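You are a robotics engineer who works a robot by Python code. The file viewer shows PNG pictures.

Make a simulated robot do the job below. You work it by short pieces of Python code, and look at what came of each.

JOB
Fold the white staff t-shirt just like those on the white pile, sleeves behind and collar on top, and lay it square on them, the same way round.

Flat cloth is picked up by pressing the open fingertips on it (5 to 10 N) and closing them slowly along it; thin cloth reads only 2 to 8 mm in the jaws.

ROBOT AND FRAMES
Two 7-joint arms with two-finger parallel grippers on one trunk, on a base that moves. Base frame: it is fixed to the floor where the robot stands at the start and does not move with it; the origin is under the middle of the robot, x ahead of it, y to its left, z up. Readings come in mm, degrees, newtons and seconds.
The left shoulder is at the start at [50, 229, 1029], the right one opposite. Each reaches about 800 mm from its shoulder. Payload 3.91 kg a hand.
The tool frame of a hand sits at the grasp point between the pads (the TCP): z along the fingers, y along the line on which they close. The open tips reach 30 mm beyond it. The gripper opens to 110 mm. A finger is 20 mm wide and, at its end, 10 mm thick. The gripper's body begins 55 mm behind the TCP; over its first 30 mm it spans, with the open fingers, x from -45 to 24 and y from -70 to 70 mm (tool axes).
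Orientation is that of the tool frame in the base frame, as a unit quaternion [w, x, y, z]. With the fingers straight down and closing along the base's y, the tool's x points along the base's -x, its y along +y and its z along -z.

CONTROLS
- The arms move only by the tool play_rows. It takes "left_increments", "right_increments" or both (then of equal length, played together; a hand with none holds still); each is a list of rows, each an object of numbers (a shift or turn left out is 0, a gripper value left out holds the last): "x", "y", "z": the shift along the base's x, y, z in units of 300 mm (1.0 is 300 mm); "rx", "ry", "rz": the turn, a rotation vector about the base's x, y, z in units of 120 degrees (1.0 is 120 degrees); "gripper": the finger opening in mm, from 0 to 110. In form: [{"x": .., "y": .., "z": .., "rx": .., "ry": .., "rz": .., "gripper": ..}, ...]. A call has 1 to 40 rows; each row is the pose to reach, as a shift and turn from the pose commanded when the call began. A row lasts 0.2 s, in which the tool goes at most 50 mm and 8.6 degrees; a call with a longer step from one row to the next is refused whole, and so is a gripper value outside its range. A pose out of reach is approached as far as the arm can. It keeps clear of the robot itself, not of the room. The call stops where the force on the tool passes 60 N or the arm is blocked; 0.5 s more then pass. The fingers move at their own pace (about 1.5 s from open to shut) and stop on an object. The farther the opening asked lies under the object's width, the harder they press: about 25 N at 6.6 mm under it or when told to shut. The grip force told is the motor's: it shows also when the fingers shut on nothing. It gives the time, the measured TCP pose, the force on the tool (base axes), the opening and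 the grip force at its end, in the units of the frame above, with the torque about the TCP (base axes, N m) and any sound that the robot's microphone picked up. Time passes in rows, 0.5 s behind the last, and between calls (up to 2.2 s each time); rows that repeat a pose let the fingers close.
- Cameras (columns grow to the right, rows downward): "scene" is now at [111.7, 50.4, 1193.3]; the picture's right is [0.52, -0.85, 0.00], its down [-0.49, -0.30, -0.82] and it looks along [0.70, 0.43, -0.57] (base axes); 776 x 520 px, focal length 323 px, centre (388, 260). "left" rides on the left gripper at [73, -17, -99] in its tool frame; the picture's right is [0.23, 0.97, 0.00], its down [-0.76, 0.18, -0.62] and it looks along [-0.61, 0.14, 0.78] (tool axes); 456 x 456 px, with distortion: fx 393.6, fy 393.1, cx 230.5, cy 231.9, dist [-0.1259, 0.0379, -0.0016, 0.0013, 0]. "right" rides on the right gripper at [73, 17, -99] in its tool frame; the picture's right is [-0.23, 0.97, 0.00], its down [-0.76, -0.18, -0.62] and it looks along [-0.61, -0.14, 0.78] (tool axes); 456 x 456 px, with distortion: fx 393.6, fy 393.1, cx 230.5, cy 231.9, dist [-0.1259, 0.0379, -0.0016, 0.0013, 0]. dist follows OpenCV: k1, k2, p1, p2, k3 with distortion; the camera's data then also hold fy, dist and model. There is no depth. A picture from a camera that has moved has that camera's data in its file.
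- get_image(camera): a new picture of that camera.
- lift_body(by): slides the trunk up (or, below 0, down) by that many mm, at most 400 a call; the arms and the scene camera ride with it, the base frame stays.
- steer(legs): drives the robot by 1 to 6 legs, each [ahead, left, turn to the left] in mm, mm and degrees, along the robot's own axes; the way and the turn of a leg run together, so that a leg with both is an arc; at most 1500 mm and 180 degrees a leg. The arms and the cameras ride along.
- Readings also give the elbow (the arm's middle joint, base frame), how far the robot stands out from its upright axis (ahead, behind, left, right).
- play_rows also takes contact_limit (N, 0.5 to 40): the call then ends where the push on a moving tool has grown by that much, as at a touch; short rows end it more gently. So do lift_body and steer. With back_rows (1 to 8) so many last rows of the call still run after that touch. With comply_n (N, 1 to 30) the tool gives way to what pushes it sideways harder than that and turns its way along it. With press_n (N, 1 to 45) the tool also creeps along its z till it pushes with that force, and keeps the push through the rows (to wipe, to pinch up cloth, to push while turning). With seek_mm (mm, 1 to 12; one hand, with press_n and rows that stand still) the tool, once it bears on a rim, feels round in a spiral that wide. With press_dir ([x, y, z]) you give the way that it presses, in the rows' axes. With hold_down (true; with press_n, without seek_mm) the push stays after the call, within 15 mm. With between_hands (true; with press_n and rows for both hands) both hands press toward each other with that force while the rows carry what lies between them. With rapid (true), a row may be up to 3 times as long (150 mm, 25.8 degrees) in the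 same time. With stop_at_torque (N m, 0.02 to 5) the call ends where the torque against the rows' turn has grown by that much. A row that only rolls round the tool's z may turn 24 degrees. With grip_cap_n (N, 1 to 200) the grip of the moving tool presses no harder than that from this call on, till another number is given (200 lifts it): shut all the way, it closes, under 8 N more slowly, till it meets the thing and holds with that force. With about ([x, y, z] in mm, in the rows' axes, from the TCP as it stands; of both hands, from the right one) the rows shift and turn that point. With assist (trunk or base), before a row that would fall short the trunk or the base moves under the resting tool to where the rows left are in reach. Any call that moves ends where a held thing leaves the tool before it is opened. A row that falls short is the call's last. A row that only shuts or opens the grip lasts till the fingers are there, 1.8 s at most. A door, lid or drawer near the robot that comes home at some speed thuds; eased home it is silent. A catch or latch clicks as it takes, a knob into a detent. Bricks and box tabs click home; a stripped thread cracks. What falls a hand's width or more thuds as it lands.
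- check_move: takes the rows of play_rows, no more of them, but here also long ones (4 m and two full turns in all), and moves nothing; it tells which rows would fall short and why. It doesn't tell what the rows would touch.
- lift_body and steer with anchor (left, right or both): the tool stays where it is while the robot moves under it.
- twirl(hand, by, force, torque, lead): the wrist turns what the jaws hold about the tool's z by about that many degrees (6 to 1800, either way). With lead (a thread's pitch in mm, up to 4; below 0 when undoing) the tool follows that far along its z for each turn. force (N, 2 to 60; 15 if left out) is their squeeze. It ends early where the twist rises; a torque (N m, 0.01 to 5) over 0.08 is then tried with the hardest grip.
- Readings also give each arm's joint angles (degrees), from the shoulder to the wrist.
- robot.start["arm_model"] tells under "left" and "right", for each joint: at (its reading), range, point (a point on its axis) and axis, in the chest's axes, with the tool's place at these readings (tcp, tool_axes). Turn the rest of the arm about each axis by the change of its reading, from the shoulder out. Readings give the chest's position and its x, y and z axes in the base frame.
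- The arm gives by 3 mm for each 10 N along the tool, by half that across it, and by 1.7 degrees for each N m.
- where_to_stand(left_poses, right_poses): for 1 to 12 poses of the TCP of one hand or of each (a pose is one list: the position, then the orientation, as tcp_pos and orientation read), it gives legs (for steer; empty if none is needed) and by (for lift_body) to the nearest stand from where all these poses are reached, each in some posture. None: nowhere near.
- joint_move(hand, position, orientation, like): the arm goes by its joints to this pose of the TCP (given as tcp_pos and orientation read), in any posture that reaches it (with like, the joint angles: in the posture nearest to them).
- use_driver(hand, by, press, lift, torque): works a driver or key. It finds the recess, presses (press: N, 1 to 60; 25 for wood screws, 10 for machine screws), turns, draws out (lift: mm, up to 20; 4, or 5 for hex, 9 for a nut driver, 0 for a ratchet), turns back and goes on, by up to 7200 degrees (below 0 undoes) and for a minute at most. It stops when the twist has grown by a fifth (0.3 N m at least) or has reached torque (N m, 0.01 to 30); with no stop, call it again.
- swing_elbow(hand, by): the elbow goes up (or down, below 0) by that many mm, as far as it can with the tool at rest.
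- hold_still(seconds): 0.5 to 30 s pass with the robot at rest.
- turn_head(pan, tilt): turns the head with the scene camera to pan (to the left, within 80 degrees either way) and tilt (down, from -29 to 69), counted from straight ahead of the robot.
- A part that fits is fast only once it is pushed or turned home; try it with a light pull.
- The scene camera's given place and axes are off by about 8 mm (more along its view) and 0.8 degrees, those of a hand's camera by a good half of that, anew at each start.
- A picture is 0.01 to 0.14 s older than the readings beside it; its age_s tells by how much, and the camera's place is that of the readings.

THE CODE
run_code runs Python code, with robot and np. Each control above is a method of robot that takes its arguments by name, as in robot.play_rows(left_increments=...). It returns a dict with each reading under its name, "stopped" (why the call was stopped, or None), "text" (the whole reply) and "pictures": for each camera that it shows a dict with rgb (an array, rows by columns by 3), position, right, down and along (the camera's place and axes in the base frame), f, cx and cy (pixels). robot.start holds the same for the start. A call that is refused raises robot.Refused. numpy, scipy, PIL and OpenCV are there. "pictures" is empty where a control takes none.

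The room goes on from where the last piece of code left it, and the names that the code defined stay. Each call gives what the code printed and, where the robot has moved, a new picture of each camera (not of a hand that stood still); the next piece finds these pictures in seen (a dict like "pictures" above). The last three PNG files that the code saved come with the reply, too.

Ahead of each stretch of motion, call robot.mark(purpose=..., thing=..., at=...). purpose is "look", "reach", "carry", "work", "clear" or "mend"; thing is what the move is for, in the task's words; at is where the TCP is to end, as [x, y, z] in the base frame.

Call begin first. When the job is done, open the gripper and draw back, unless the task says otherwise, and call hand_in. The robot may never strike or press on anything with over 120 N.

Request:
begin()

```text
The code runs in /workdir/runs/start0.
t: 0.0
left_tcp_pos: [375.2, 458.1, 1088.4]
left_orientation: [-0.001, 0.0, 1.0, -0.002]
left_wrist_force: [0.0, 0.0, 0.0]
left_ft_torque: [0.0, 0.0, 0.0]
left_opening: 110.1
left_gripper_force: 0.2
left_joint angles: [-2.7, 129.5, 10.5, 87.0, 129.6, -97.3, 4.4]
left_elbow: [79.1, 465.8, 1227.8]
right_tcp_pos: [284.4, 42.0, 1055.8]
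right_orientation: [0.001, 0.002, 1.0, 0.003]
right_wrist_force: [0.0, 0.0, 0.0]
right_ft_torque: [0.0, 0.0, 0.0]
right_opening: 110.1
right_gripper_force: 0.1
right_joint angles: [121.6, 8.3, -78.8, 101.4, -56.1, 97.3, -81.2]
right_elbow: [312.0, -254.1, 1194.9]
trunk travel left (down, up): [-249.0, 254.0]
robot x, y, heading: [-3.3, 1.6, -0.2]
stands out: [420.0, 300.0, 530.0, 310.0]
chest position: [0.1, -0.1, 1029.3]
chest axes: [[1.0, 0.0, 0.0], [0.0, 1.0, 0.0], [0.0, 0.0, 1.0]]
head pan, tilt: [31.4, 35.1]
at 0 s; pictures: scene, right, left
```

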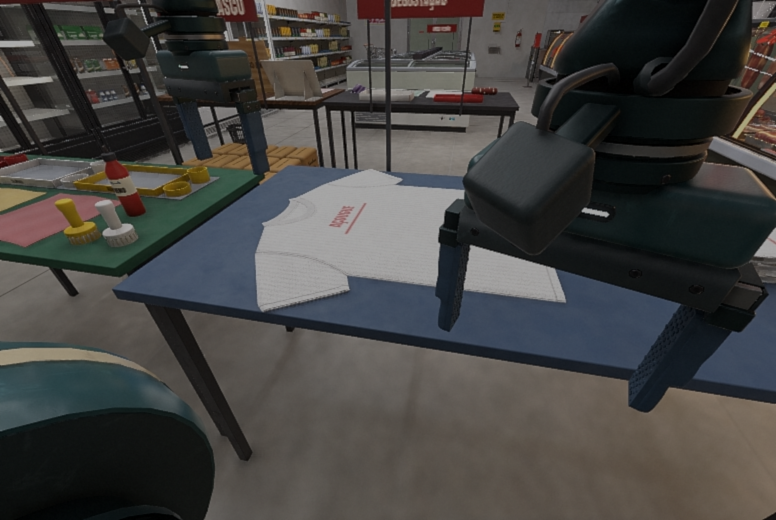

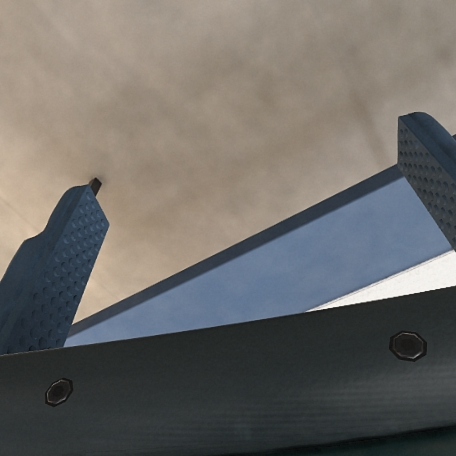

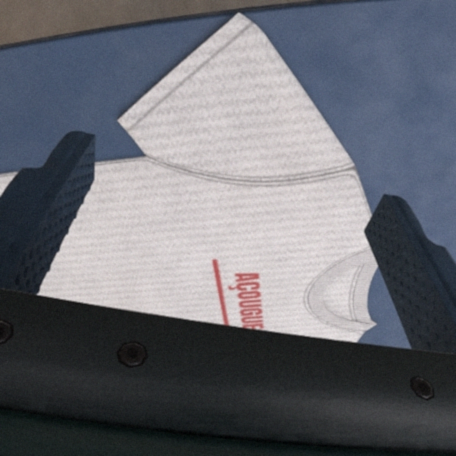

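```python
from PIL import Image
import json
s=robot.start
print(s.keys())
for k,p in s['pictures'].items():
    print(k,{a:(b if a!='rgb' else b.shape) for a,b in p.items()})
print(json.dumps(s['arm_model'],default=str)[:3000])
Image.fromarray(s['pictures']['scene']['rgb']).resize((1552,1040),Image.LANCZOS).save('s0.png')
```

```text
dict_keys(['stopped', 'text', 't', 'left_tcp_pos', 'left_orientation', 'left_wrist_force', 'left_ft_torque', 'left_opening', 'left_gripper_force', 'left_joint angles', 'left_elbow', 'right_tcp_pos', 'right_orientation', 'right_wrist_force', 'right_ft_torque', 'right_opening', 'right_gripper_force', 'right_joint angles', 'right_elbow', 'trunk travel left (down, up)', 'robot x, y, heading', 'stands out', 'chest position', 'chest axes', 'head pan, tilt', 'pictures', 'arm_model'])
scene {'position': array([ 111.7,   50.4, 1193.3]), 'right': array([ 0.5212, -0.8534,  0.    ]), 'down': array([-0.4905, -0.2996, -0.8183]), 'along': array([ 0.6984,  0.4265, -0.5748]), 'f': 322.7, 'cx': 388.0, 'cy': 260.0, 'age_s': 0.081, 'rgb': (520, 776, 3)}
right {'position': array([ 211.6,   59.7, 1154.5]), 'right': array([0.2305, 0.973 , 0.0071]), 'down': array([ 0.7598, -0.1845,  0.6235]), 'along': array([ 0.608 , -0.1384, -0.7818]), 'f': 393.6, 'cx': 230.5, 'cy': 231.9, 'fy': 393.1, 'dist': array([-0.1259,  0.0379, -0.0016,  0.0013,  0.    ]), 'model': 'radial', 'age_s': 0.082, 'rgb': (456, 456, 3)}
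left {'position': array([ 301.2,  441. , 1187. ]), 'right': array([-0.2277,  0.9738, -0.0035]), 'down': array([0.7624, 0.1805, 0.6214]), 'along': array([ 0.6058,  0.1389, -0.7834]), 'f': 393.6, 'cx': 230.5, 'cy': 231.9, 'fy': 393.1, 'dist': array([-0.1259,  0.0379, -0.0016,  0.0013,  0.    ]), 'model': 'radial', 'age_s': 0.073, 'rgb': (456, 456, 3)}
{"left": {"at": [-2.73, 129.51, 10.47, 87.04, 129.64, -97.31, 4.39], "range": [[-66.0, 170.0], [-23.0, 147.0], [-147.0, 147.0], [2.0, 144.0], [-164.0, 164.0], [-115.0, 115.0], [-172.0, 172.0]], "point": [[50.0, 164.6, 0.0], [50.0, 229.0, 0.0], [52.8, 300.7, 59.1], [79.2, 465.8, 198.9], [173.7, 474.1, 223.6], [375.5, 458.7, 249.2], [375.4, 458.5, 194.2]], "axis": [[0.0, -1.0, 0.0], [0.9989, 0.0, -0.0476], [-0.0303, -0.7715, -0.6355], [0.1453, 0.6257, -0.7664], [-0.9892, 0.0756, -0.1259], [-0.0767, -0.997, 0.004], [0.0017, 0.0038, 1.0]], "slides": [false, false, false, false, false, false, false], "tcp": [375.2, 458.0, 59.2], "tool_axes": [[-1.0, 0.0001, 0.0017], [0.0001, 1.0, -0.0039], [-0.0017, -0.0038, -1.0]]}, "right": {"at": [121.58, 8.32, -78.79, 101.38, -56.08, 97.27, -81.23], "range": [[-66.0, 170.0], [-23.0, 147.0], [-147.0, 147.0], [2.0, 144.0], [-164.0, 164.0], [-115.0, 115.0], [-172.0, 172.0]], "point": [[50.0, -164.6, 0.0], [50.0, -229.0, 0.0], [128.4, -242.5, 48.2], [311.7, -254.5, 165.4], [314.1, -159.4, 189.3], [284.0, 40.5, 216.5], [284.1, 40.9, 161.5]], "axis": [[0.0, -1.0, 0.0], [0.5237, 0.0, -0.8519], [0.8429, -0.1448, 0.5182], [-0.5377, -0.1924, 0.8209], [-0.1475, 0.9801, 0.1331], [-0.9889, -0.1485, -0.0028], [0.0018, 0.007, -1.0]], "slides": [false, false, false, false, false, false, false], "tcp": [284.4, 41.9, 26.5], "tool_axes": [[-1.0, 0.004, -0.0017], [0.004, 1.0, 0.007], [0.0018, 0.007, -1.0]]}}
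at 0 s; pictures: s0.png
```

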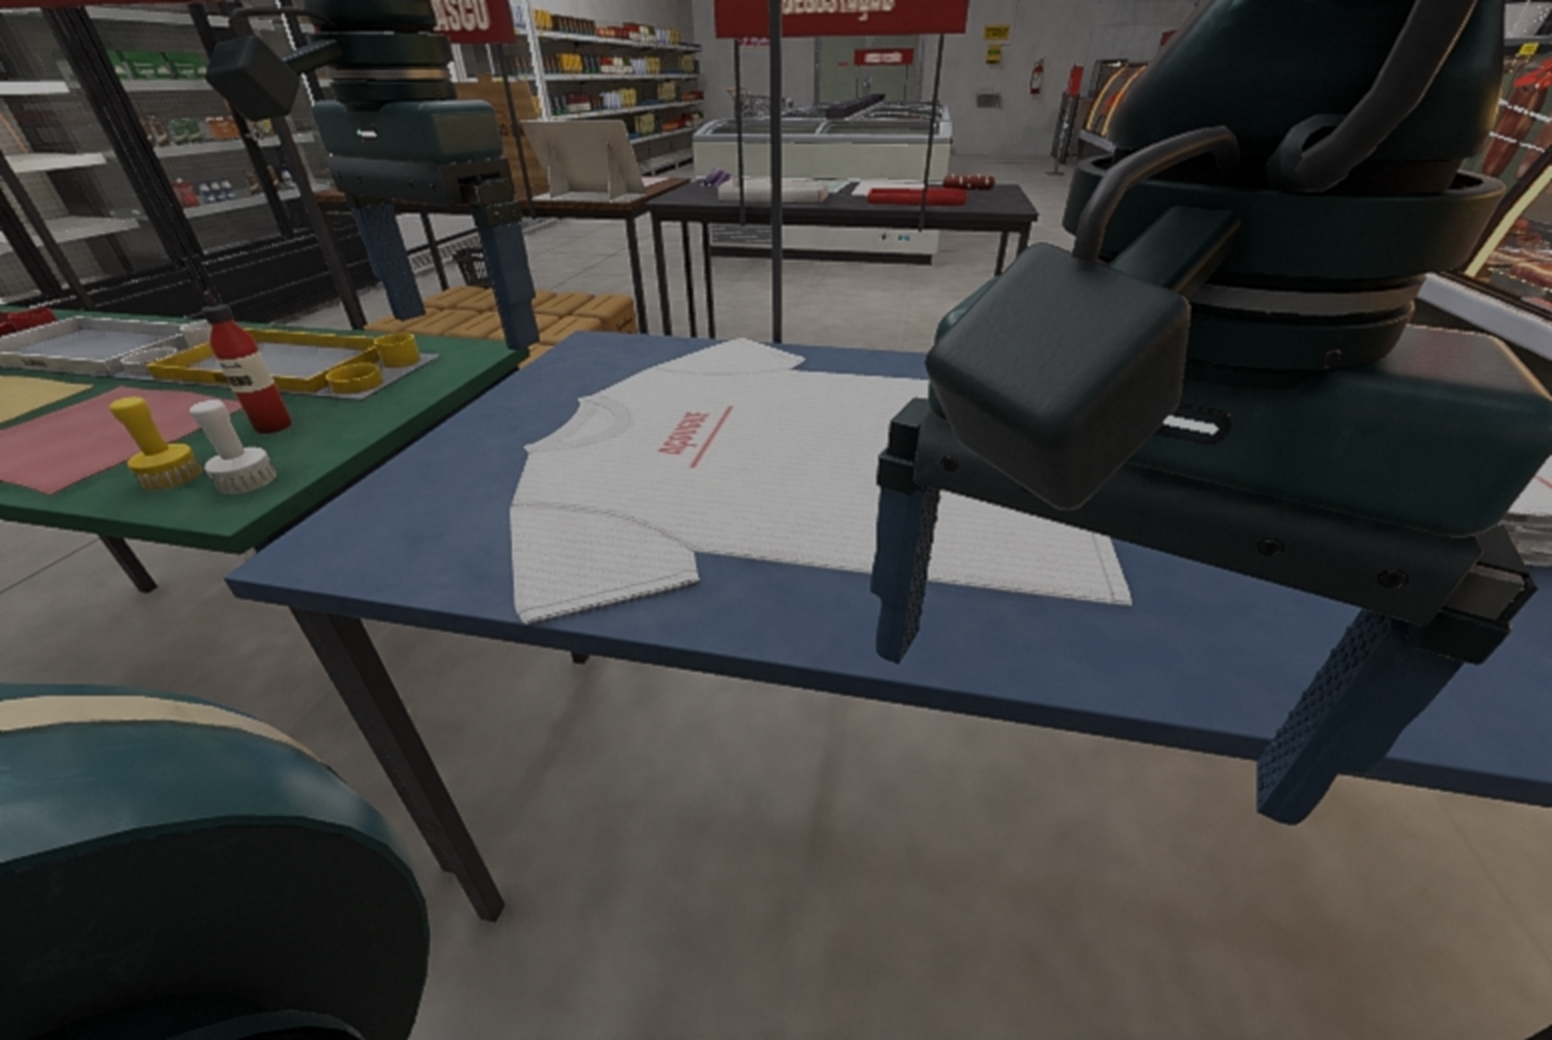

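```python
import cv2
from scipy.spatial.transform import Rotation as R
def ray(p,u,v):
    if 'dist' in p:
        K=np.array([[p['f'],0,p['cx']],[0,p['fy'],p['cy']],[0,0,1]])
        x,y=cv2.undistortPointsIter(np.array([[[u,v]]],float),K,np.array(p['dist']),None,None,(3,50,1e-8))[0,0] if hasattr(cv2,'undistortPointsIter') else cv2.undistortPoints(np.array([[[u,v]]],float),K,np.array(p['dist']))[0,0]
    else:
        x=(u-p['cx'])/p['f'];y=(v-p['cy'])/p['f']
    d=np.array(p['along'])+x*np.array(p['right'])+y*np.array(p['down'])
    return np.array(p['position'],float),d/np.linalg.norm(d)
def onz(p,u,v,z):
    o,d=ray(p,u,v);return o+d*(z-o[2])/d[2]
def tri(*obs):
    A=np.zeros((3,3));b=np.zeros(3);rs=[]
    for p,u,v in obs:
        o,d=ray(p,u,v);M=np.eye(3)-np.outer(d,d);A+=M;b+=M@o;rs.append((o,M))
    X=np.linalg.solve(A,b)
    return X.round(1),[round(float(np.linalg.norm(M@(X-o))),1) for o,M in rs]
def proj(p,X):
    X=np.atleast_2d(np.array(X,float))-np.array(p['position'])
    z=X@np.array(p['along']);x=X@np.array(p['right'])/z;y=X@np.array(p['down'])/z
    if 'dist' in p:
        k1,k2,p1,p2,k3=p['dist'];r2=x*x+y*y;k=1+k1*r2+k2*r2*r2
        xd=x*k+2*p1*x*y+p2*(r2+2*x*x);yd=y*k+p1*(r2+2*y*y)+2*p2*x*y
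        uv=np.c_[p['f']*xd+p['cx'],p['fy']*yd+p['cy']]
        uv[r2>1.5]=-1e4
    else: uv=np.c_[p['f']*x+p['cx'],p['f']*y+p['cy']]
    uv[z<1]=-1e4
    return uv
S0=s['pictures']['scene'];L0=s['pictures']['left'];R0=s['pictures']['right']
print(tri((S0,371,169),(L0,240,12)))
print(tri((S0,402,179.5),(L0,118,121)))
print(tri((S0,261.5,311.5),(L0,240,12)))
print(tri((S0,349.5,290),(L0,118,121)))
print(tri((S0,256,253),(L0,355,166)))
robot.mark(purpose='look',thing='white pile',at=[284,42,1056])
r=robot.turn_head(pan=-15,tilt=35)
print(r['text'])
```

```text
(array([ 381.3,  362.7, 1049. ]), [104.8, 104.8])
(array([463.4, 331.2, 981.9]), [85.3, 85.3])
(array([354.6, 462.4, 785.1]), [2.4, 2.4])
(array([484.3, 361.4, 788.8]), [4.5, 4.5])
(array([485.3, 635.8, 776.1]), [2.1, 2.1])
t: 1.5
left_tcp_pos: [375.2, 458.1, 1088.4]
left_orientation: [-0.001, 0.0, 1.0, -0.002]
left_wrist_force: [0.1, -0.1, 0.0]
left_ft_torque: [0.01, 0.01, 0.0]
left_opening: 110.1
left_gripper_force: 0.0
left_joint angles: [-2.7, 129.5, 10.5, 87.0, 129.6, -97.3, 4.4]
left_elbow: [79.1, 465.8, 1227.8]
right_tcp_pos: [284.4, 42.0, 1055.8]
right_orientation: [0.001, 0.002, 1.0, 0.003]
right_wrist_force: [0.0, -0.1, 0.0]
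right_ft_torque: [0.01, 0.0, 0.0]
right_opening: 110.1
right_gripper_force: 0.2
right_joint angles: [121.6, 8.3, -78.8, 101.4, -56.1, 97.3, -81.2]
right_elbow: [312.0, -254.1, 1194.9]
trunk travel left (down, up): [-249.0, 254.0]
robot x, y, heading: [-3.3, 1.6, -0.2]
stands out: [420.0, 300.0, 530.0, 310.0]
chest position: [0.1, -0.1, 1029.3]
chest axes: [[1.0, 0.0, 0.0], [0.0, 1.0, 0.0], [0.0, 0.0, 1.0]]
head pan, tilt: [-15.0, 35.1]
at 2 s; pictures: scene
```

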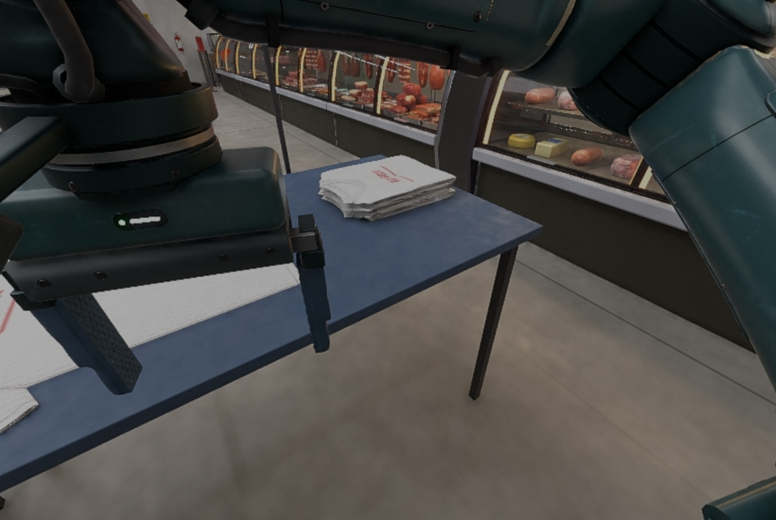

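```python
S1=seen['scene']
def crop(p,box,k,name):
    im=Image.fromarray(p['rgb']).crop(box);im.resize((im.width*k,im.height*k),Image.BICUBIC).save(name)
crop(S1,(300,135,480,245),7,'c.png')
Z=780
for n,uv in dict(TL=(114,290),TfarL=(286,167)).items(): print(n,onz(S0,*uv,Z).round())
for n,uv in dict(TR=(543,227),TfarR=(383,155),edge=(2,474)).items(): print(n,onz(S1,*uv,Z).round())
for n,uv in dict(slvN1=(261.5,311.5),slvN2=(349.5,290),pitN=(348,276),shN=(256,253),neckN=(263,224),neckF=(290,199),shF=(324,184),slvF1=(371,169),slvF2=(402,179.5),pitF=(396,185),hemN=(565,302)).items(): print(n,onz(S0,*uv,Z).round())
def ortho(p,z,x0,x1,y0,y1,k=1.0):
    xs=np.arange(x1,x0,-1/k);ys=np.arange(y1,y0,-1/k)
    X,Y=np.meshgrid(xs,ys,indexing='ij')
    uv=proj(p,np.c_[X.ravel(),Y.ravel(),np.full(X.size,z)]).astype(np.float32).reshape(*X.shape,2)
    return cv2.remap(p['rgb'],uv[...,0],uv[...,1],cv2.INTER_CUBIC)
a=ortho(S0,Z,200,1500,-600,1100,.7);b=ortho(S1,Z,200,1500,-600,1100,.7)
Image.fromarray(a).save('o0.png');Image.fromarray(b).save('o1.png')
```

```text
TL [245. 764. 780.]
TfarL [ 935. 1005.  780.]
TR [ 731. -606.  780.]
TfarR [1429. -353.  780.]
edge [393. 361. 780.]
slvN1 [355. 468. 780.]
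slvN2 [487. 368. 780.]
pitN [521. 398. 780.]
shN [480. 631. 780.]
neckN [583. 726. 780.]
neckF [734. 781. 780.]
shF [880. 771. 780.]
slvF1 [1084.  718.  780.]
slvF2 [1052.  568.  780.]
pitF [999. 561. 780.]
hemN [670.   2. 780.]
at 2 s; pictures: c.png, o0.png, o1.png
```

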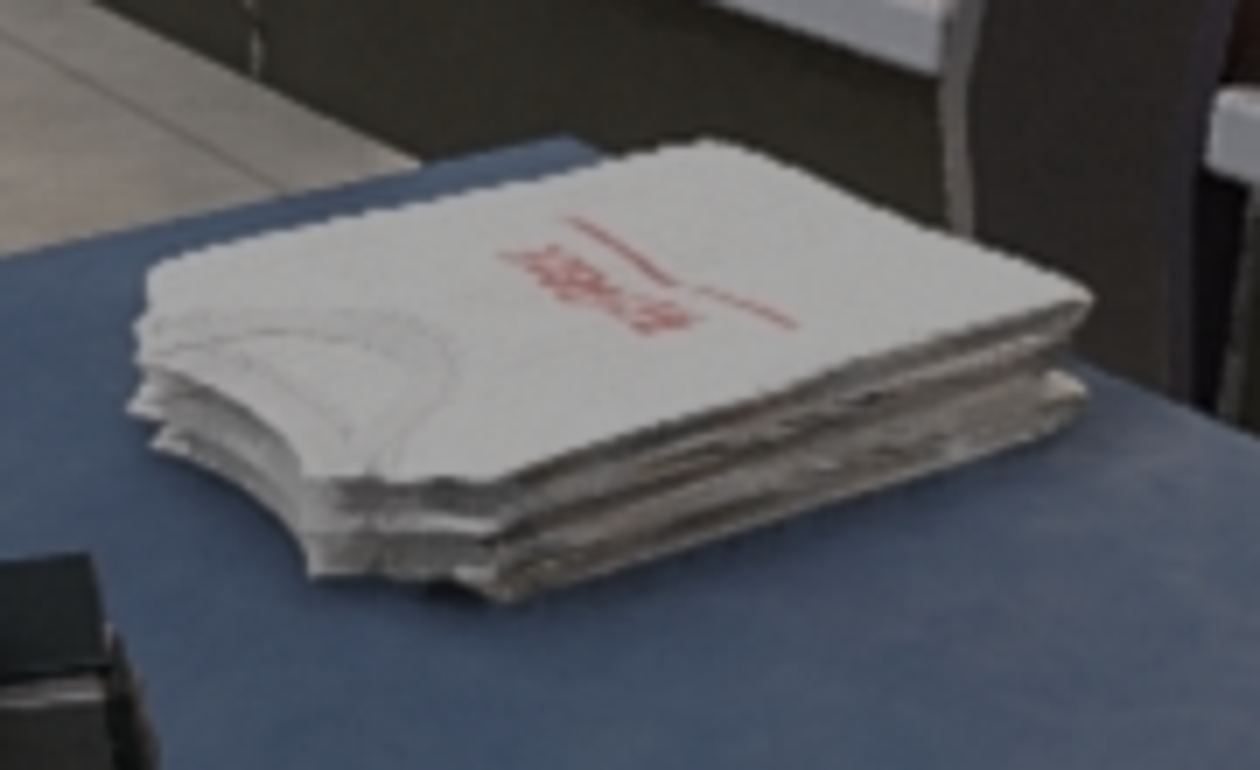

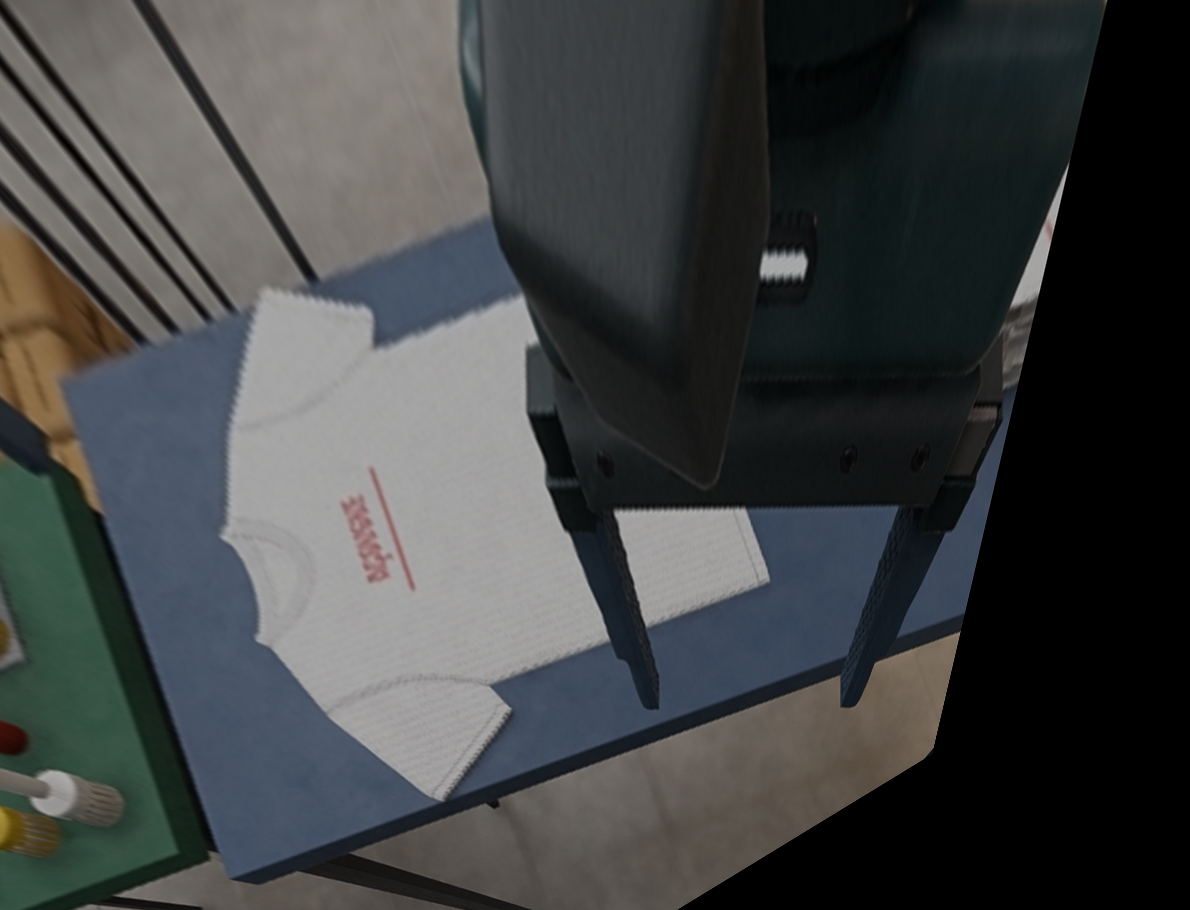

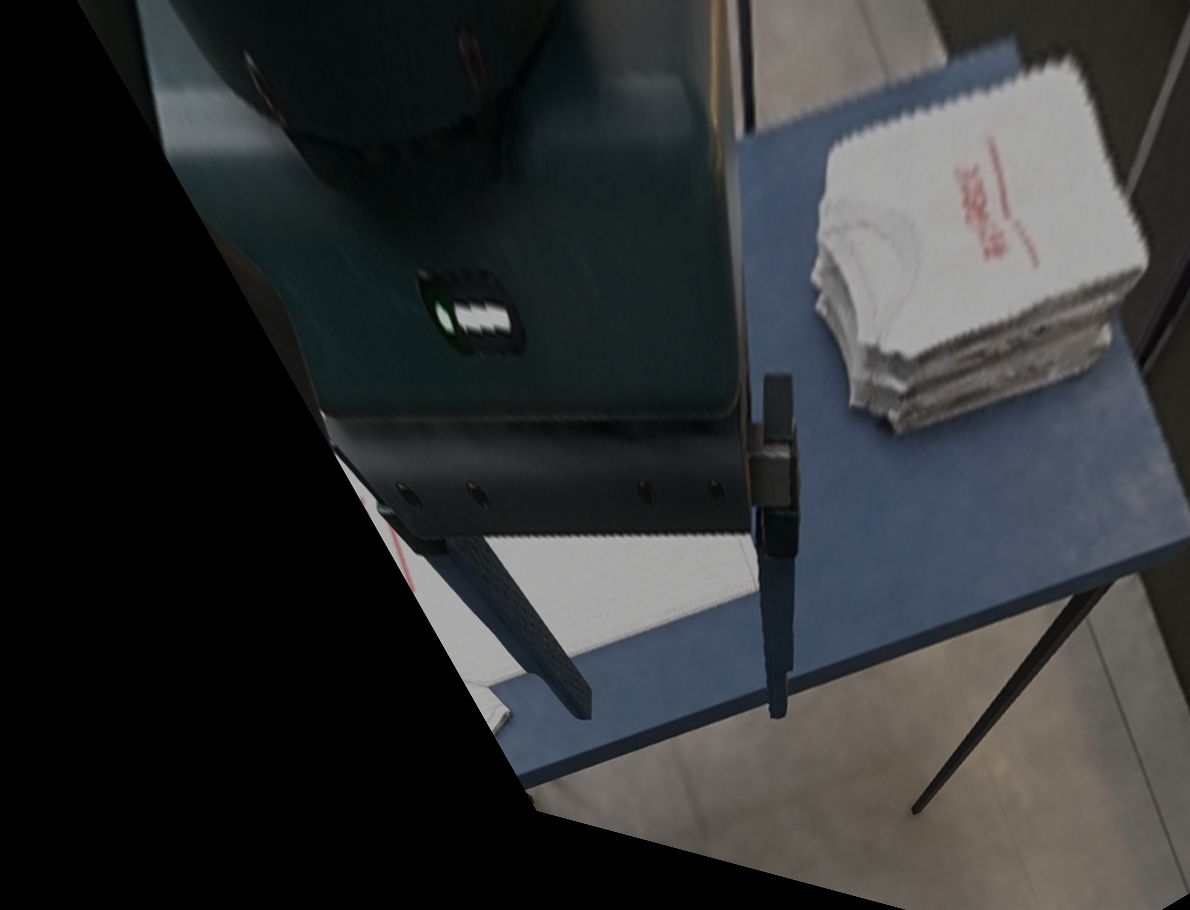

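```python
import time
t0=time.time()
robot.mark(purpose='look',thing='table edge and own base',at=[284,42,1056])
r=robot.turn_head(pan=0,tilt=68)
print(time.time()-t0)
print([m for m in dir(robot) if not m.startswith('_')])
```

```text
0.6386606693267822
['Refused', 'start']
at 3 s; pictures: scene
```

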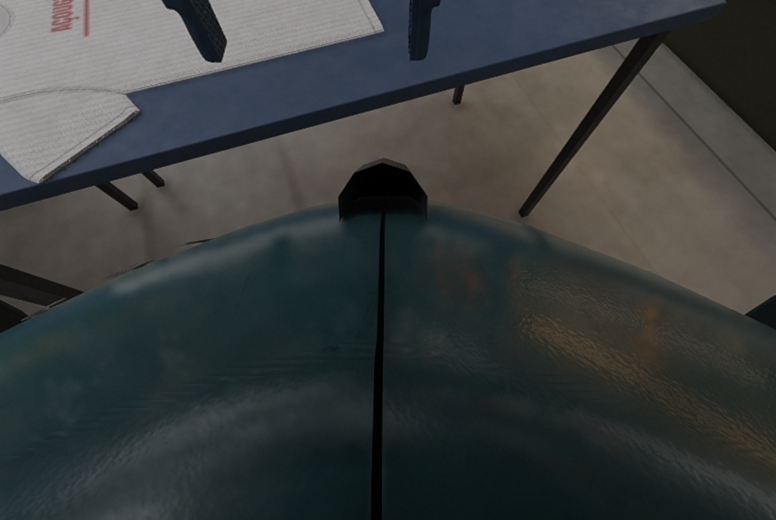

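```python
from scipy.optimize import least_squares
from scipy.spatial.transform import Slerp
S2=seen['scene']
AM=s['arm_model']
def fk(h,q):
    m=AM[h];Rm=np.eye(3);t=np.zeros(3);pts=[]
    for i in range(7):
        ax=np.array(m['axis'][i]);p=np.array(m['point'][i])
        pts.append(Rm@p+t)
        Ri=R.from_rotvec(ax/np.linalg.norm(ax)*np.radians(q[i]-m['at'][i])).as_matrix()
        t=t+Rm@(p-Ri@p);Rm=Rm@Ri
    return Rm@np.array(m['tcp'])+t,Rm@np.array(m['tool_axes']).T,pts
def ik(h,p,Rt,q0,w=0.02):
    rg=np.array(AM[h]['range']);q0=np.clip(q0,rg[:,0]+2.1,rg[:,1]-2.1)
    def f(q):
        a,b,_=fk(h,q);return np.r_[a-p,R.from_matrix(b@Rt.T).as_rotvec()*300,w*(q-q0)]
    o=least_squares(f,q0,bounds=(rg[:,0]+2,rg[:,1]-2));return o.x,np.linalg.norm(o.fun[:6])
def Q2R(q): return R.from_quat([q[1],q[2],q[3],q[0]])
def R2Q(r): q=r.as_quat();return [float(q[3]),float(q[0]),float(q[1]),float(q[2])]
def mkR(x,z):
    z=np.array(z,float);z/=np.linalg.norm(z);x=np.array(x,float);x-=z*(x@z);x/=np.linalg.norm(x)
    return R.from_matrix(np.c_[x,np.cross(z,x),z])
ST=dict(r)
def pose(h): return np.array(ST[h+'_tcp_pos'],float),Q2R(ST[h+'_orientation'])
def row(p0,R0,p,Rr,g=None):
    d=(np.array(p)-p0)/300;rv=np.degrees((Rr*R0.inv()).as_rotvec())/120
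    o=dict(x=d[0],y=d[1],z=d[2],rx=rv[0],ry=rv[1],rz=rv[2]);o={k:float(v) for k,v in o.items()}
    if g is not None:o['gripper']=float(g)
    return o
for h,sg in (('left',1),('right',-1)):
    for sx in (1,-1):
        p0,R0_=pose(h);Rt=mkR([0,sg*sx,0],[0,0,-1]);pt=np.array([430,sg*325,1000.])
        q=np.array(ST[h+'_joint angles'])
        sl=Slerp([0,1],R.concatenate([R0_,Rt]))
        for u in np.linspace(0,1,12):
            q,e=ik(h,p0+(pt-p0)*u-np.array([0,0,1029]),sl(u).as_matrix(),q)
        print(h,sx,q.round(),round(e,1),fk(h,q)[2][3].round())
        print(robot.check_move(**{h+'_increments':[row(p0,R0_,pt,Rt)]})['text'])
```

```text
left 1 [-27. 131.  34. 100. 125. -84. -61.] 0.0 [160. 456. 181.]
every row is in reach
left -1 [-18. 145.  14. 100. 141. -72. 108.] 0.0 [150. 403. 237.]
every row is in reach
right 1 [  97.   53.  -66.  128.  -73.  113. -170.] 196.3 [ 248. -466.   34.]
right hand would fall short: row 1 (row 1: joint 6, 7 at its end (1 is at the shoulder); short by 130.0 mm and 30.0 degrees; another posture of the arm reaches the last pose; with assist the robot looks for a place from which the rows are in reach)
right -1 [120.  62. -99. 100. -73. 105. -51.] 0.0 [ 194. -493.   79.]
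every row is in reach
at 3 s; pictures: scene
```

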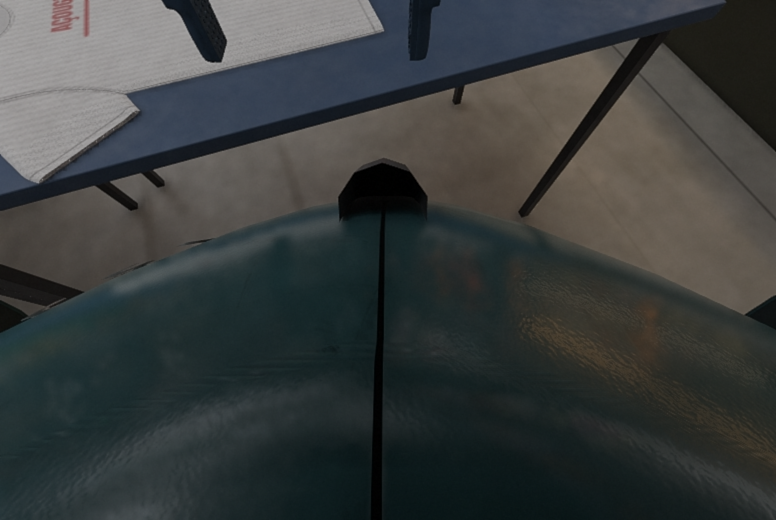

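```python
def tiltR(xdir,t): # fingers lean forward (robot +x) by t degrees
    return mkR([0,xdir,0],[np.sin(np.radians(t)),0,-np.cos(np.radians(t))])
def simpath(h,wps,cz,q,n=6,pr=True):
    worst=0
    for (p0,r0),(p1,r1) in zip(wps[:-1],wps[1:]):
        sl=Slerp([0,1],R.concatenate([r0,r1]));ee=0
        for u in np.linspace(0,1,n)[1:]:
            q,e=ik(h,np.array(p0)+(np.array(p1)-np.array(p0))*u-np.array([0,0,cz]),sl(u).as_matrix(),q);ee=max(ee,e)
        if pr:print('  ',h,np.round(p1),q.round(),round(ee,1),'elbow',(fk(h,q)[2][3]+[0,0,cz]).round())
        worst=max(worst,ee)
    return q,worst
for cz in (1130,1200,1280):
    print(cz)
    for h,sg in (('left',1),('right',-1)):
        p0,r0=pose(h)
        w=[(p0+[0,0,cz-1029],r0),([470,sg*325,1000],tiltR(1,0)),([473,sg*325,810],tiltR(1,0)),([600,sg*325,1100],tiltR(1,20)),([400,sg*325,1360],tiltR(1,30)),([630,sg*325,1080],tiltR(1,20)),([360,sg*325,800],tiltR(1,40))]
        simpath(h,w,cz,np.array(ST[h+'_joint angles']))
```

```text
1130
   left [ 470  325 1000] [-42. 134.  32.  97. 120. -70. -61.] 0.0 elbow [ 211.  446. 1283.]
   left [473 325 810] [-64. 145.  19.  92. 122. -39. -62.] 0.0 elbow [ 290.  401. 1226.]
   left [ 600  325 1100] [-45. 145.  36.  72. 125. -63. -71.] 0.0 elbow [ 244.  397. 1305.]
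   left [ 400  325 1360] [ -2. 137.  39.  84. 129. -92. -67.] 0.0 elbow [  72.  430. 1366.]
   left [ 630  325 1080] [-55. 145.  47.  64. 118. -67. -72.] 0.0 elbow [ 273.  395. 1269.]
   left [360 325 800] [-64. 110.  11. 133.  -2. -48.  21.] 0.0 elbow [ 156.  519. 1160.]
   right [ 470 -325 1000] [ 109.   59. -104.   97.  -80.   91.  -54.] 0.0 elbow [ 216. -486. 1181.]
   right [ 473 -325  810] [  89.   56. -112.   92.  -92.   67.  -53.] 0.0 elbow [ 240. -474. 1118.]
   right [ 600 -325 1100] [ 113.   46. -100.   72.  -86.   83.  -64.] 0.0 elbow [ 263. -438. 1215.]
   right [ 400 -325 1360] [147.  53. -90.  84. -75. 113. -56.] 0.0 elbow [ 161. -464. 1300.]
   right [ 630 -325 1080] [ 110.   41. -102.   64.  -85.   80.  -68.] 0.0 elbow [ 283. -418. 1211.]
   right [ 360 -325  800] [ -28.   62.   -5.  133. -162.   55.  -39.] 0.1 elbow [  -1. -502.  991.]
1200
   left [ 470  325 1000] [-50. 134.  30.  98. 116. -61. -59.] 0.0 elbow [ 232.  446. 1328.]
   left [473 325 810] [-64. 145.  13.  97. 119. -28. -60.] 52.7 elbow [ 289.  403. 1295.]
   left [ 600  325 1100] [-48. 145.  31.  78. 124. -53. -69.] 15.7 elbow [ 255.  398. 1360.]
   left [ 400  325 1360] [  4. 133.  29. 100. 127. -81. -63.] 0.0 elbow [  51.  448. 1420.]
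   left [ 630  325 1080] [-58. 145.  41.  68. 119. -56. -70.] 0.0 elbow [ 280.  396. 1324.]
   left [360 325 800] [-64. 122.  -0. 127. -17. -42.  45.] 47.6 elbow [ 207.  491. 1254.]
   right [ 470 -325 1000] [ 102.   60. -108.   98.  -85.   82.  -53.] 0.0 elbow [ 220. -487. 1230.]
   right [ 473 -325  810] [  81.   51. -114.   85.  -94.   58.  -54.] 0.0 elbow [ 255. -459. 1158.]
   right [ 600 -325 1100] [ 107.   49. -102.   78.  -89.   75.  -61.] 0.0 elbow [ 262. -449. 1259.]
   right [ 400 -325 1360] [140.  62. -87. 100. -77. 108. -50.] 0.0 elbow [ 155. -493. 1325.]
   right [ 630 -325 1080] [ 103.   44. -101.   68.  -89.   73.  -65.] 0.0 elbow [ 283. -429. 1249.]
   right [ 360 -325  800] [ -27.   26.    5.  122. -162.   54.  -79.] 0.2 elbow [ -60. -364.  943.]
1280
   left [ 470  325 1000] [-62. 136.  30.  95. 111. -51. -57.] 0.0 elbow [ 260.  438. 1373.]
   left [473 325 810] [-64. 145.   7. 101. 115. -19. -57.] 120.1 elbow [ 288.  405. 1374.]
   left [ 600  325 1100] [-56. 145.  29.  80. 119. -43. -65.] 77.3 elbow [ 275.  399. 1410.]
   left [ 400  325 1360] [  8. 129.  19. 114. 121. -70. -57.] 0.0 elbow [  42.  465. 1482.]
   left [ 630  325 1080] [-64. 145.  36.  72. 117. -45. -67.] 6.5 elbow [ 291.  397. 1380.]
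   left [360 325 800] [-64. 107.  -0. 122. -21. -32.  35.] 113.2 elbow [ 141.  525. 1302.]
   right [ 470 -325 1000] [  94.   58. -111.   95.  -90.   72.  -53.] 0.0 elbow [ 231. -481. 1284.]
   right [ 473 -325  810] [  71.   44. -115.   72.  -93.   50.  -57.] 0.0 elbow [ 270. -431. 1194.]
   right [ 600 -325 1100] [  99.   49. -105.   80.  -93.   66.  -58.] 0.0 elbow [ 264. -452. 1310.]
   right [ 400 -325 1360] [133.  71. -89. 114. -81. 100. -46.] 0.0 elbow [ 138. -515. 1362.]
   right [ 630 -325 1080] [  95.   44. -103.   69.  -92.   64.  -63.] 0.0 elbow [ 286. -430. 1296.]
   right [ 360 -325  800] [ -25.   15.    7.  107. -162.   43.  -93.] 0.2 elbow [ -57. -309. 1000.]
at 3 s; pictures: none, as the robot has not moved
```

```python
def chk(h,wps,dz=0):
    p0,r0=pose(h)
    rows=[row(p0,r0,np.array(p)-[0,0,dz],rr) for p,rr in wps]
    return robot.check_move(**{h+'_increments':rows})['text']
for cz in (1130,1180,1230):
    print(cz)
    for h,sg in (('left',1),('right',-1)):
        w=[([470,sg*325,1000],tiltR(1,0)),([473,sg*325,810],tiltR(1,0)),([600,sg*325,1100],tiltR(1,20)),([400,sg*325,1360],tiltR(1,30)),([650,sg*325,1080],tiltR(1,20)),([400,sg*325,800],tiltR(1,40)),([380,sg*325,900],tiltR(1,30))]
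        if h=='left': w+=[([650,150,950],mkR([-1,0,0],[0.2,-.3,-1])),([650,0,810],mkR([-1,0,0],[0.2,0,-1])),([650,0,1200],mkR([-1,0,0],[0.2,0,-1]))]
        else: w+=[([420,-150,950],mkR([-1,0,0],[0,0,-1])),([420,0,810],mkR([-1,0,0],[0,0,-1])),([420,0,1200],mkR([-1,0,0],[0,0,-1]))]
        print(h,chk(h,w,cz-1029))
```

```text
1130
left left hand would fall short: row 8, 9, 10 (row 8: joint 1, 2 at its end (1 is at the shoulder); short by 91.0 mm and 28.0 degrees; the last pose is in reach with the trunk moved by 250.0 mm; with assist the robot looks for a place from which the rows are in reach)
right right hand would fall short: row 6 (row 6: joint 5 at its end (1 is at the shoulder); short by 7.0 mm and 0.0 degrees; another posture of the arm reaches the last pose; with assist the robot looks for a place from which the rows are in reach)
1180
left left hand would fall short: row 2, 6, 8, 9, 10 (row 2: joint 1, 2 at its end (1 is at the shoulder); short by 32.0 mm and 0.0 degrees; the last pose is in reach with the trunk moved by 200.0 mm; with assist the robot looks for a place from which the rows are in reach)
right right hand would fall short: row 6 (row 6: joint 5 at its end (1 is at the shoulder); short by 31.0 mm and 2.0 degrees; another posture of the arm reaches the last pose; with assist the robot looks for a place from which the rows are in reach)
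1230
left left hand would fall short: row 2, 3, 6, 7, 8, 9, 10 (row 2: joint 1, 2 at its end (1 is at the shoulder); short by 81.0 mm and 0.0 degrees; the last pose is in reach with the trunk moved by 150.0 mm; with assist the robot looks for a place from which the rows are in reach)
right every row is in reach
at 3 s; pictures: scene
```

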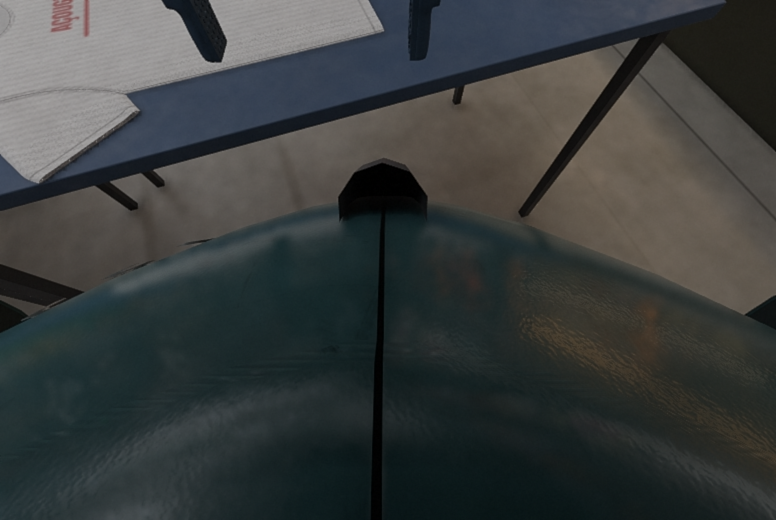

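```python
QN={'left':np.array([100,55,104,97,-100,-85,54.]),'right':np.array([100,55,-104,97,100,-85,-54.])}
for cz in (1200,):
    for h,sg in (('left',1),('right',-1)):
        w=[([470,sg*325,1000],tiltR(sg,0)),([470,sg*325,1000],tiltR(sg,0)),([473,sg*325,810],tiltR(sg,0)),([600,sg*325,1100],tiltR(sg,20)),([400,sg*325,1360],tiltR(sg,30)),([650,sg*325,1080],tiltR(sg,20)),([400,sg*325,800],tiltR(sg,40)),([380,sg*325,900],tiltR(sg,30))]
        if h=='left': w+=[([600,150,950],mkR([-1,0,0],[0.2,-.3,-1])),([600,0,810],mkR([-1,0,0],[0.2,0,-1])),([650,0,1200],mkR([-1,0,0],[0.2,0,-1]))]
        else: w+=[([420,-150,950],mkR([-1,0,0],[0,0,-1])),([370,0,810],mkR([-1,0,0],[0,0,-1])),([420,0,1200],mkR([-1,0,0],[0,0,-1]))]
        simpath(h,w,cz,QN[h])
for h,sg in (('left',1),('right',-1)):
    qt,e=ik(h,np.array([470,sg*325,1050-1200.]),tiltR(sg,0).as_matrix(),QN[h]);q0=np.array(ST[h+'_joint angles'])
    print(h,qt.round())
    for u in np.linspace(0,1,7): print((fk(h,q0+(qt-q0)*u)[0]+[0,0,1200]).round())
```

```text
left [ 470  325 1000] [128. -16. 145. 119. -89. -38. 170.] 108.5 elbow [ 297.  157. 1374.]
   left [473 325 810] [ 99. -15. 145. 100. -73. -37. 170.] 97.6 elbow [ 352.  162. 1231.]
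   left [ 600  325 1100] [133. -14. 145. 105. -80. -37. 170.] 117.6 elbow [ 282.  164. 1396.]
   left [ 400  325 1360] [ 126.  -21.   69.  107. -100. -113.  170.] 135.4 elbow [ 285.  135. 1381.]
   left [ 650  325 1080] [126. -13. 145.  96. -76. -35. 170.] 142.0 elbow [ 305.  170. 1368.]
   left [400 325 800] [ 87. -20. 145. 117. -15. -68. 133.] 77.3 elbow [ 345.  136. 1170.]
   left [380 325 900] [111. -21. 144. 131. -39. -58. 139.] 0.0 elbow [ 331.  129. 1288.]
   left [600 150 950] [168. 145. 145. 134.  -3. -63.  59.] 322.9 elbow [ 12. 397. 942.]
   left [600   0 810] [168. 145. 145. 124.   2. -56.  49.] 334.7 elbow [ 12. 397. 942.]
   left [ 650    0 1200] [168. 145. 145. 142. -13. -60.  54.] 494.1 elbow [ 12. 397. 942.]
   right [ 470 -325 1000] [ 100.   60. -105.   98.   94.  -83.  -53.] 0.0 elbow [ 220. -488. 1226.]
   right [ 473 -325  810] [  79.   51. -112.   85.   85.  -59.  -54.] 0.0 elbow [ 253. -460. 1154.]
   right [ 600 -325 1100] [ 105.   49. -100.   78.   90.  -76.  -61.] 0.0 elbow [ 262. -449. 1255.]
   right [ 400 -325 1360] [ 138.   62.  -85.  100.  102. -109.  -50.] 0.0 elbow [ 158. -493. 1323.]
   right [ 650 -325 1080] [101.  40. -99.  61.  91. -74. -69.] 0.0 elbow [ 298. -412. 1243.]
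   right [ 400 -325  800] [  58.   72. -109.  117.    0.  -44.    5.] 0.0 elbow [ 144. -518. 1134.]
   right [ 380 -325  900] [  74.   83. -104.  131.   38.  -54.  -23.] 0.0 elbow [ 102. -534. 1180.]
   right [ 420 -150  950] [ 77.  42. -85. 110.  79. -90.  68.] 0.0 elbow [ 289. -420. 1146.]
   right [370   0 810] [ 63.  15. -95.  95.  62. -81.  84.] 0.0 elbow [ 319. -291. 1058.]
   right [ 420    0 1200] [ 102.   10.  -70.   86.  101. -113.   79.] 0.0 elbow [ 350. -267. 1269.]
left [129. -21. 134. 121. -92. -51. 170.]
[ 375.  458. 1260.]
[ 376.  526. 1399.]
[ 236.  646. 1513.]
[  78.  782. 1386.]
[ 146.  782. 1112.]
[345. 584. 981.]
[ 414.  352. 1009.]
right [ 105.   60. -103.   97.   98.  -89.  -53.]
[ 284.   42. 1226.]
[ 260.   96. 1268.]
[ 334.  118. 1357.]
[ 491.   55. 1388.]
[ 616.  -86. 1301.]
[ 604. -234. 1151.]
[ 470. -325. 1050.]
at 3 s; pictures: none, as the robot has not moved
```

```python
QN['left']=QN['right'].copy()
h,sg,cz='left',1,1200
w=[([470,sg*325,1000],tiltR(sg,0)),([470,sg*325,1000],tiltR(sg,0)),([473,sg*325,810],tiltR(sg,0)),([600,sg*325,1100],tiltR(sg,20)),([400,sg*325,1360],tiltR(sg,30)),([650,sg*325,1080],tiltR(sg,20)),([400,sg*325,800],tiltR(sg,40)),([380,sg*325,900],tiltR(sg,30))]
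w+=[([600,150,950],mkR([-1,0,0],[0.2,-.3,-1])),([600,0,810],mkR([-1,0,0],[0.2,0,-1])),([650,0,1200],mkR([-1,0,0],[0.2,0,-1]))]
simpath(h,w,cz,QN[h])
qt,e=ik(h,np.array([470,sg*325,1050-1200.]),tiltR(sg,0).as_matrix(),QN[h]);q0=np.array(ST[h+'_joint angles'])
print(h,qt.round(),e)
for u in np.linspace(0,1,7): print((fk(h,q0+(qt-q0)*u)[0]+[0,0,1200]).round())
```

```text
left [ 470  325 1000] [ 100.   60. -105.   98.   94.  -83.  -53.] 0.0 elbow [ 220.  488. 1226.]
   left [473 325 810] [  79.   51. -112.   85.   85.  -59.  -54.] 0.0 elbow [ 253.  460. 1155.]
   left [ 600  325 1100] [ 105.   49. -100.   78.   90.  -76.  -61.] 0.0 elbow [ 262.  449. 1255.]
   left [ 400  325 1360] [ 138.   62.  -85.  100.  102. -109.  -50.] 0.0 elbow [ 158.  493. 1323.]
   left [ 650  325 1080] [101.  40. -99.  61.  91. -74. -69.] 0.0 elbow [ 298.  412. 1243.]
   left [400 325 800] [  58.   72. -109.  117.    0.  -44.    5.] 0.0 elbow [ 144.  518. 1134.]
   left [380 325 900] [  74.   83. -104.  131.   38.  -54.  -23.] 0.0 elbow [ 103.  534. 1180.]
   left [600 150 950] [ 78.  32. -83.  71.  86. -69.  39.] 0.0 elbow [ 318.  376. 1145.]
   left [600   0 810] [ 70.  -7. -94.  32.  72. -64.  44.] 0.0 elbow [ 336.  172. 1092.]
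   left [ 650    0 1200] [108. -17. -80.   8.  82. -95.  25.] 20.5 elbow [ 325.  117. 1291.]
left [ 105.   60. -103.   97.   98.  -89.  -53.] 0.0006952882340748077
[ 375.  458. 1260.]
[ 334.  525. 1207.]
[ 327.  536. 1132.]
[ 354.  499. 1067.]
[ 398.  435. 1033.]
[ 439.  369. 1029.]
[ 470.  325. 1050.]
at 3 s; pictures: none, as the robot has not moved
```

```python
def upd(r,pr=True):
    global ST
    ST=dict(r)
    if pr:
        print('t',r['t'],'stopped',r['stopped'])
        for h in ('left','right'):
            print(h,r[h+'_tcp_pos'],'F',r[h+'_wrist_force'],'open',r[h+'_opening'],'gf',r[h+'_gripper_force'],'q',r[h+'_joint angles'])
        print('base',r['robot x, y, heading'],'chest',r['chest position'],'out',r['stands out'])
    return r
t0=time.time()
robot.mark(purpose='reach',thing='white staff t-shirt',at=[470,325,1080])
upd(robot.lift_body(by=170),False)
upd(robot.joint_move(hand='left',position=[470,325,1080],orientation=R2Q(tiltR(1,0)),like=[107,60,-102,96,99,-92,-53]),False)
robot.mark(purpose='reach',thing='white staff t-shirt',at=[470,-325,1080])
upd(robot.joint_move(hand='right',position=[470,-325,1080],orientation=R2Q(tiltR(-1,0)),like=[107,60,-102,96,99,-92,-53]),False)
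upd(robot.turn_head(pan=0,tilt=45))
print(time.time()-t0)
```

```text
t 16.9 stopped None
left [470.2, 324.8, 1079.7] F [-0.2, 0.2, -0.1] open 110.1 gf 0.1 q [104.5, 59.6, -96.7, 96.3, 97.9, -95.1, -53.6]
right [469.7, -324.8, 1080.2] F [0.0, 0.0, -0.1] open 110.1 gf 0.0 q [105.3, 59.7, -97.6, 96.6, 98.0, -94.7, -53.4]
base [-3.3, 1.6, -0.2] chest [0.1, -0.1, 1199.5] out [540.0, 300.0, 550.0, 550.0]
7.201613426208496
at 17 s; pictures: scene, right, left
```

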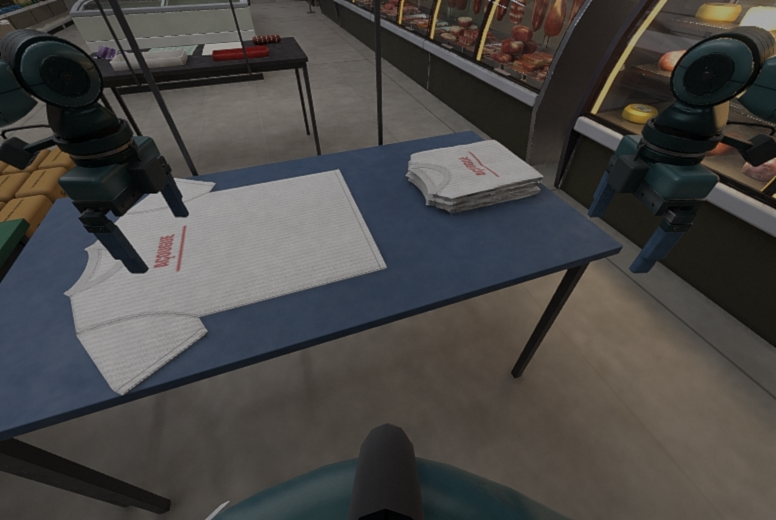

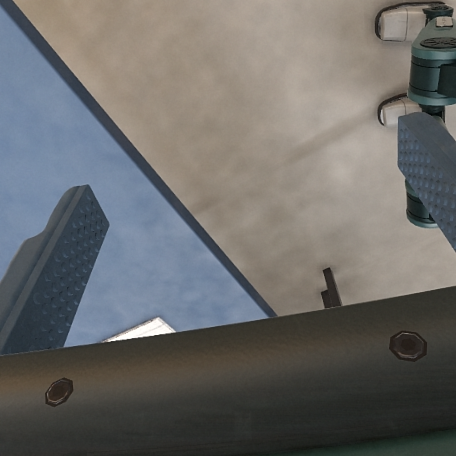

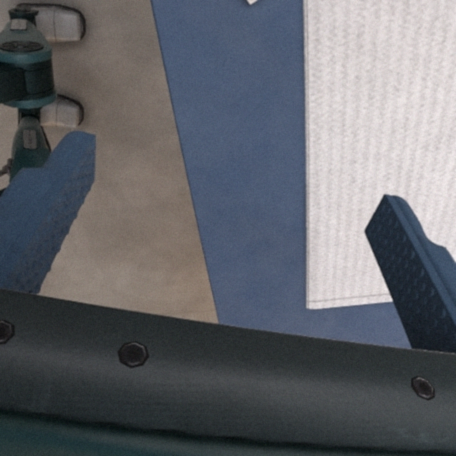

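```python
S3=seen['scene'];L3=seen['left'];R3=seen['right']
crop(S3,(390,120,560,230),8,'c.png')
crop(L3,(0,0,130,220),5,'l.png');crop(R3,(340,0,456,240),5,'r.png')
print('hem near',tri((S3,386.5,268),(L3,307,309),(S0,565.5,302.5)))
print('slv2',tri((S3,207.5,331),(L3,252,5),(S0,349.5,290),(L0,118,121)))
print('slv1',tri((S3,121.5,394),(S0,261.5,311.5),(L0,240,12)))
print('table corner',tri((S3,622.5,247),(S1,543,227),(S2,725,1)))
for n,p,uv,y in [('L toe',L3,(84,22),110),('L toe2',L3,(84,110),-110),('L knee',L3,(55,80),110),('L far thigh',L3,(50,150),-110),('R knee',R3,(408,70),-110),('R far',R3,(405,200),110)]:
    o,d=ray(p,*uv);print(n,(o+d*(y-o[1])/d[1]).round())
```

```text
hem near (array([649.9,   0.9, 798.7]), [8.7, 12.5, 3.9])
slv2 (array([479.7, 358.4, 792. ]), [7.1, 6.7, 3.3, 7.3])
slv1 (array([352.9, 462.8, 785.1]), [3.4, 0.7, 4.1])
table corner (array([ 715.7, -589.6,  793.6]), [2.2, 2.7, 3.6])
L toe [ 83. 110. -44.]
L toe2 [ 124. -110.   70.]
L knee [178. 110. 442.]
L far thigh [ 120. -110.  331.]
R knee [ 160. -110.  390.]
R far [206. 110. 520.]
at 17 s; pictures: c.png, l.png, r.png
```

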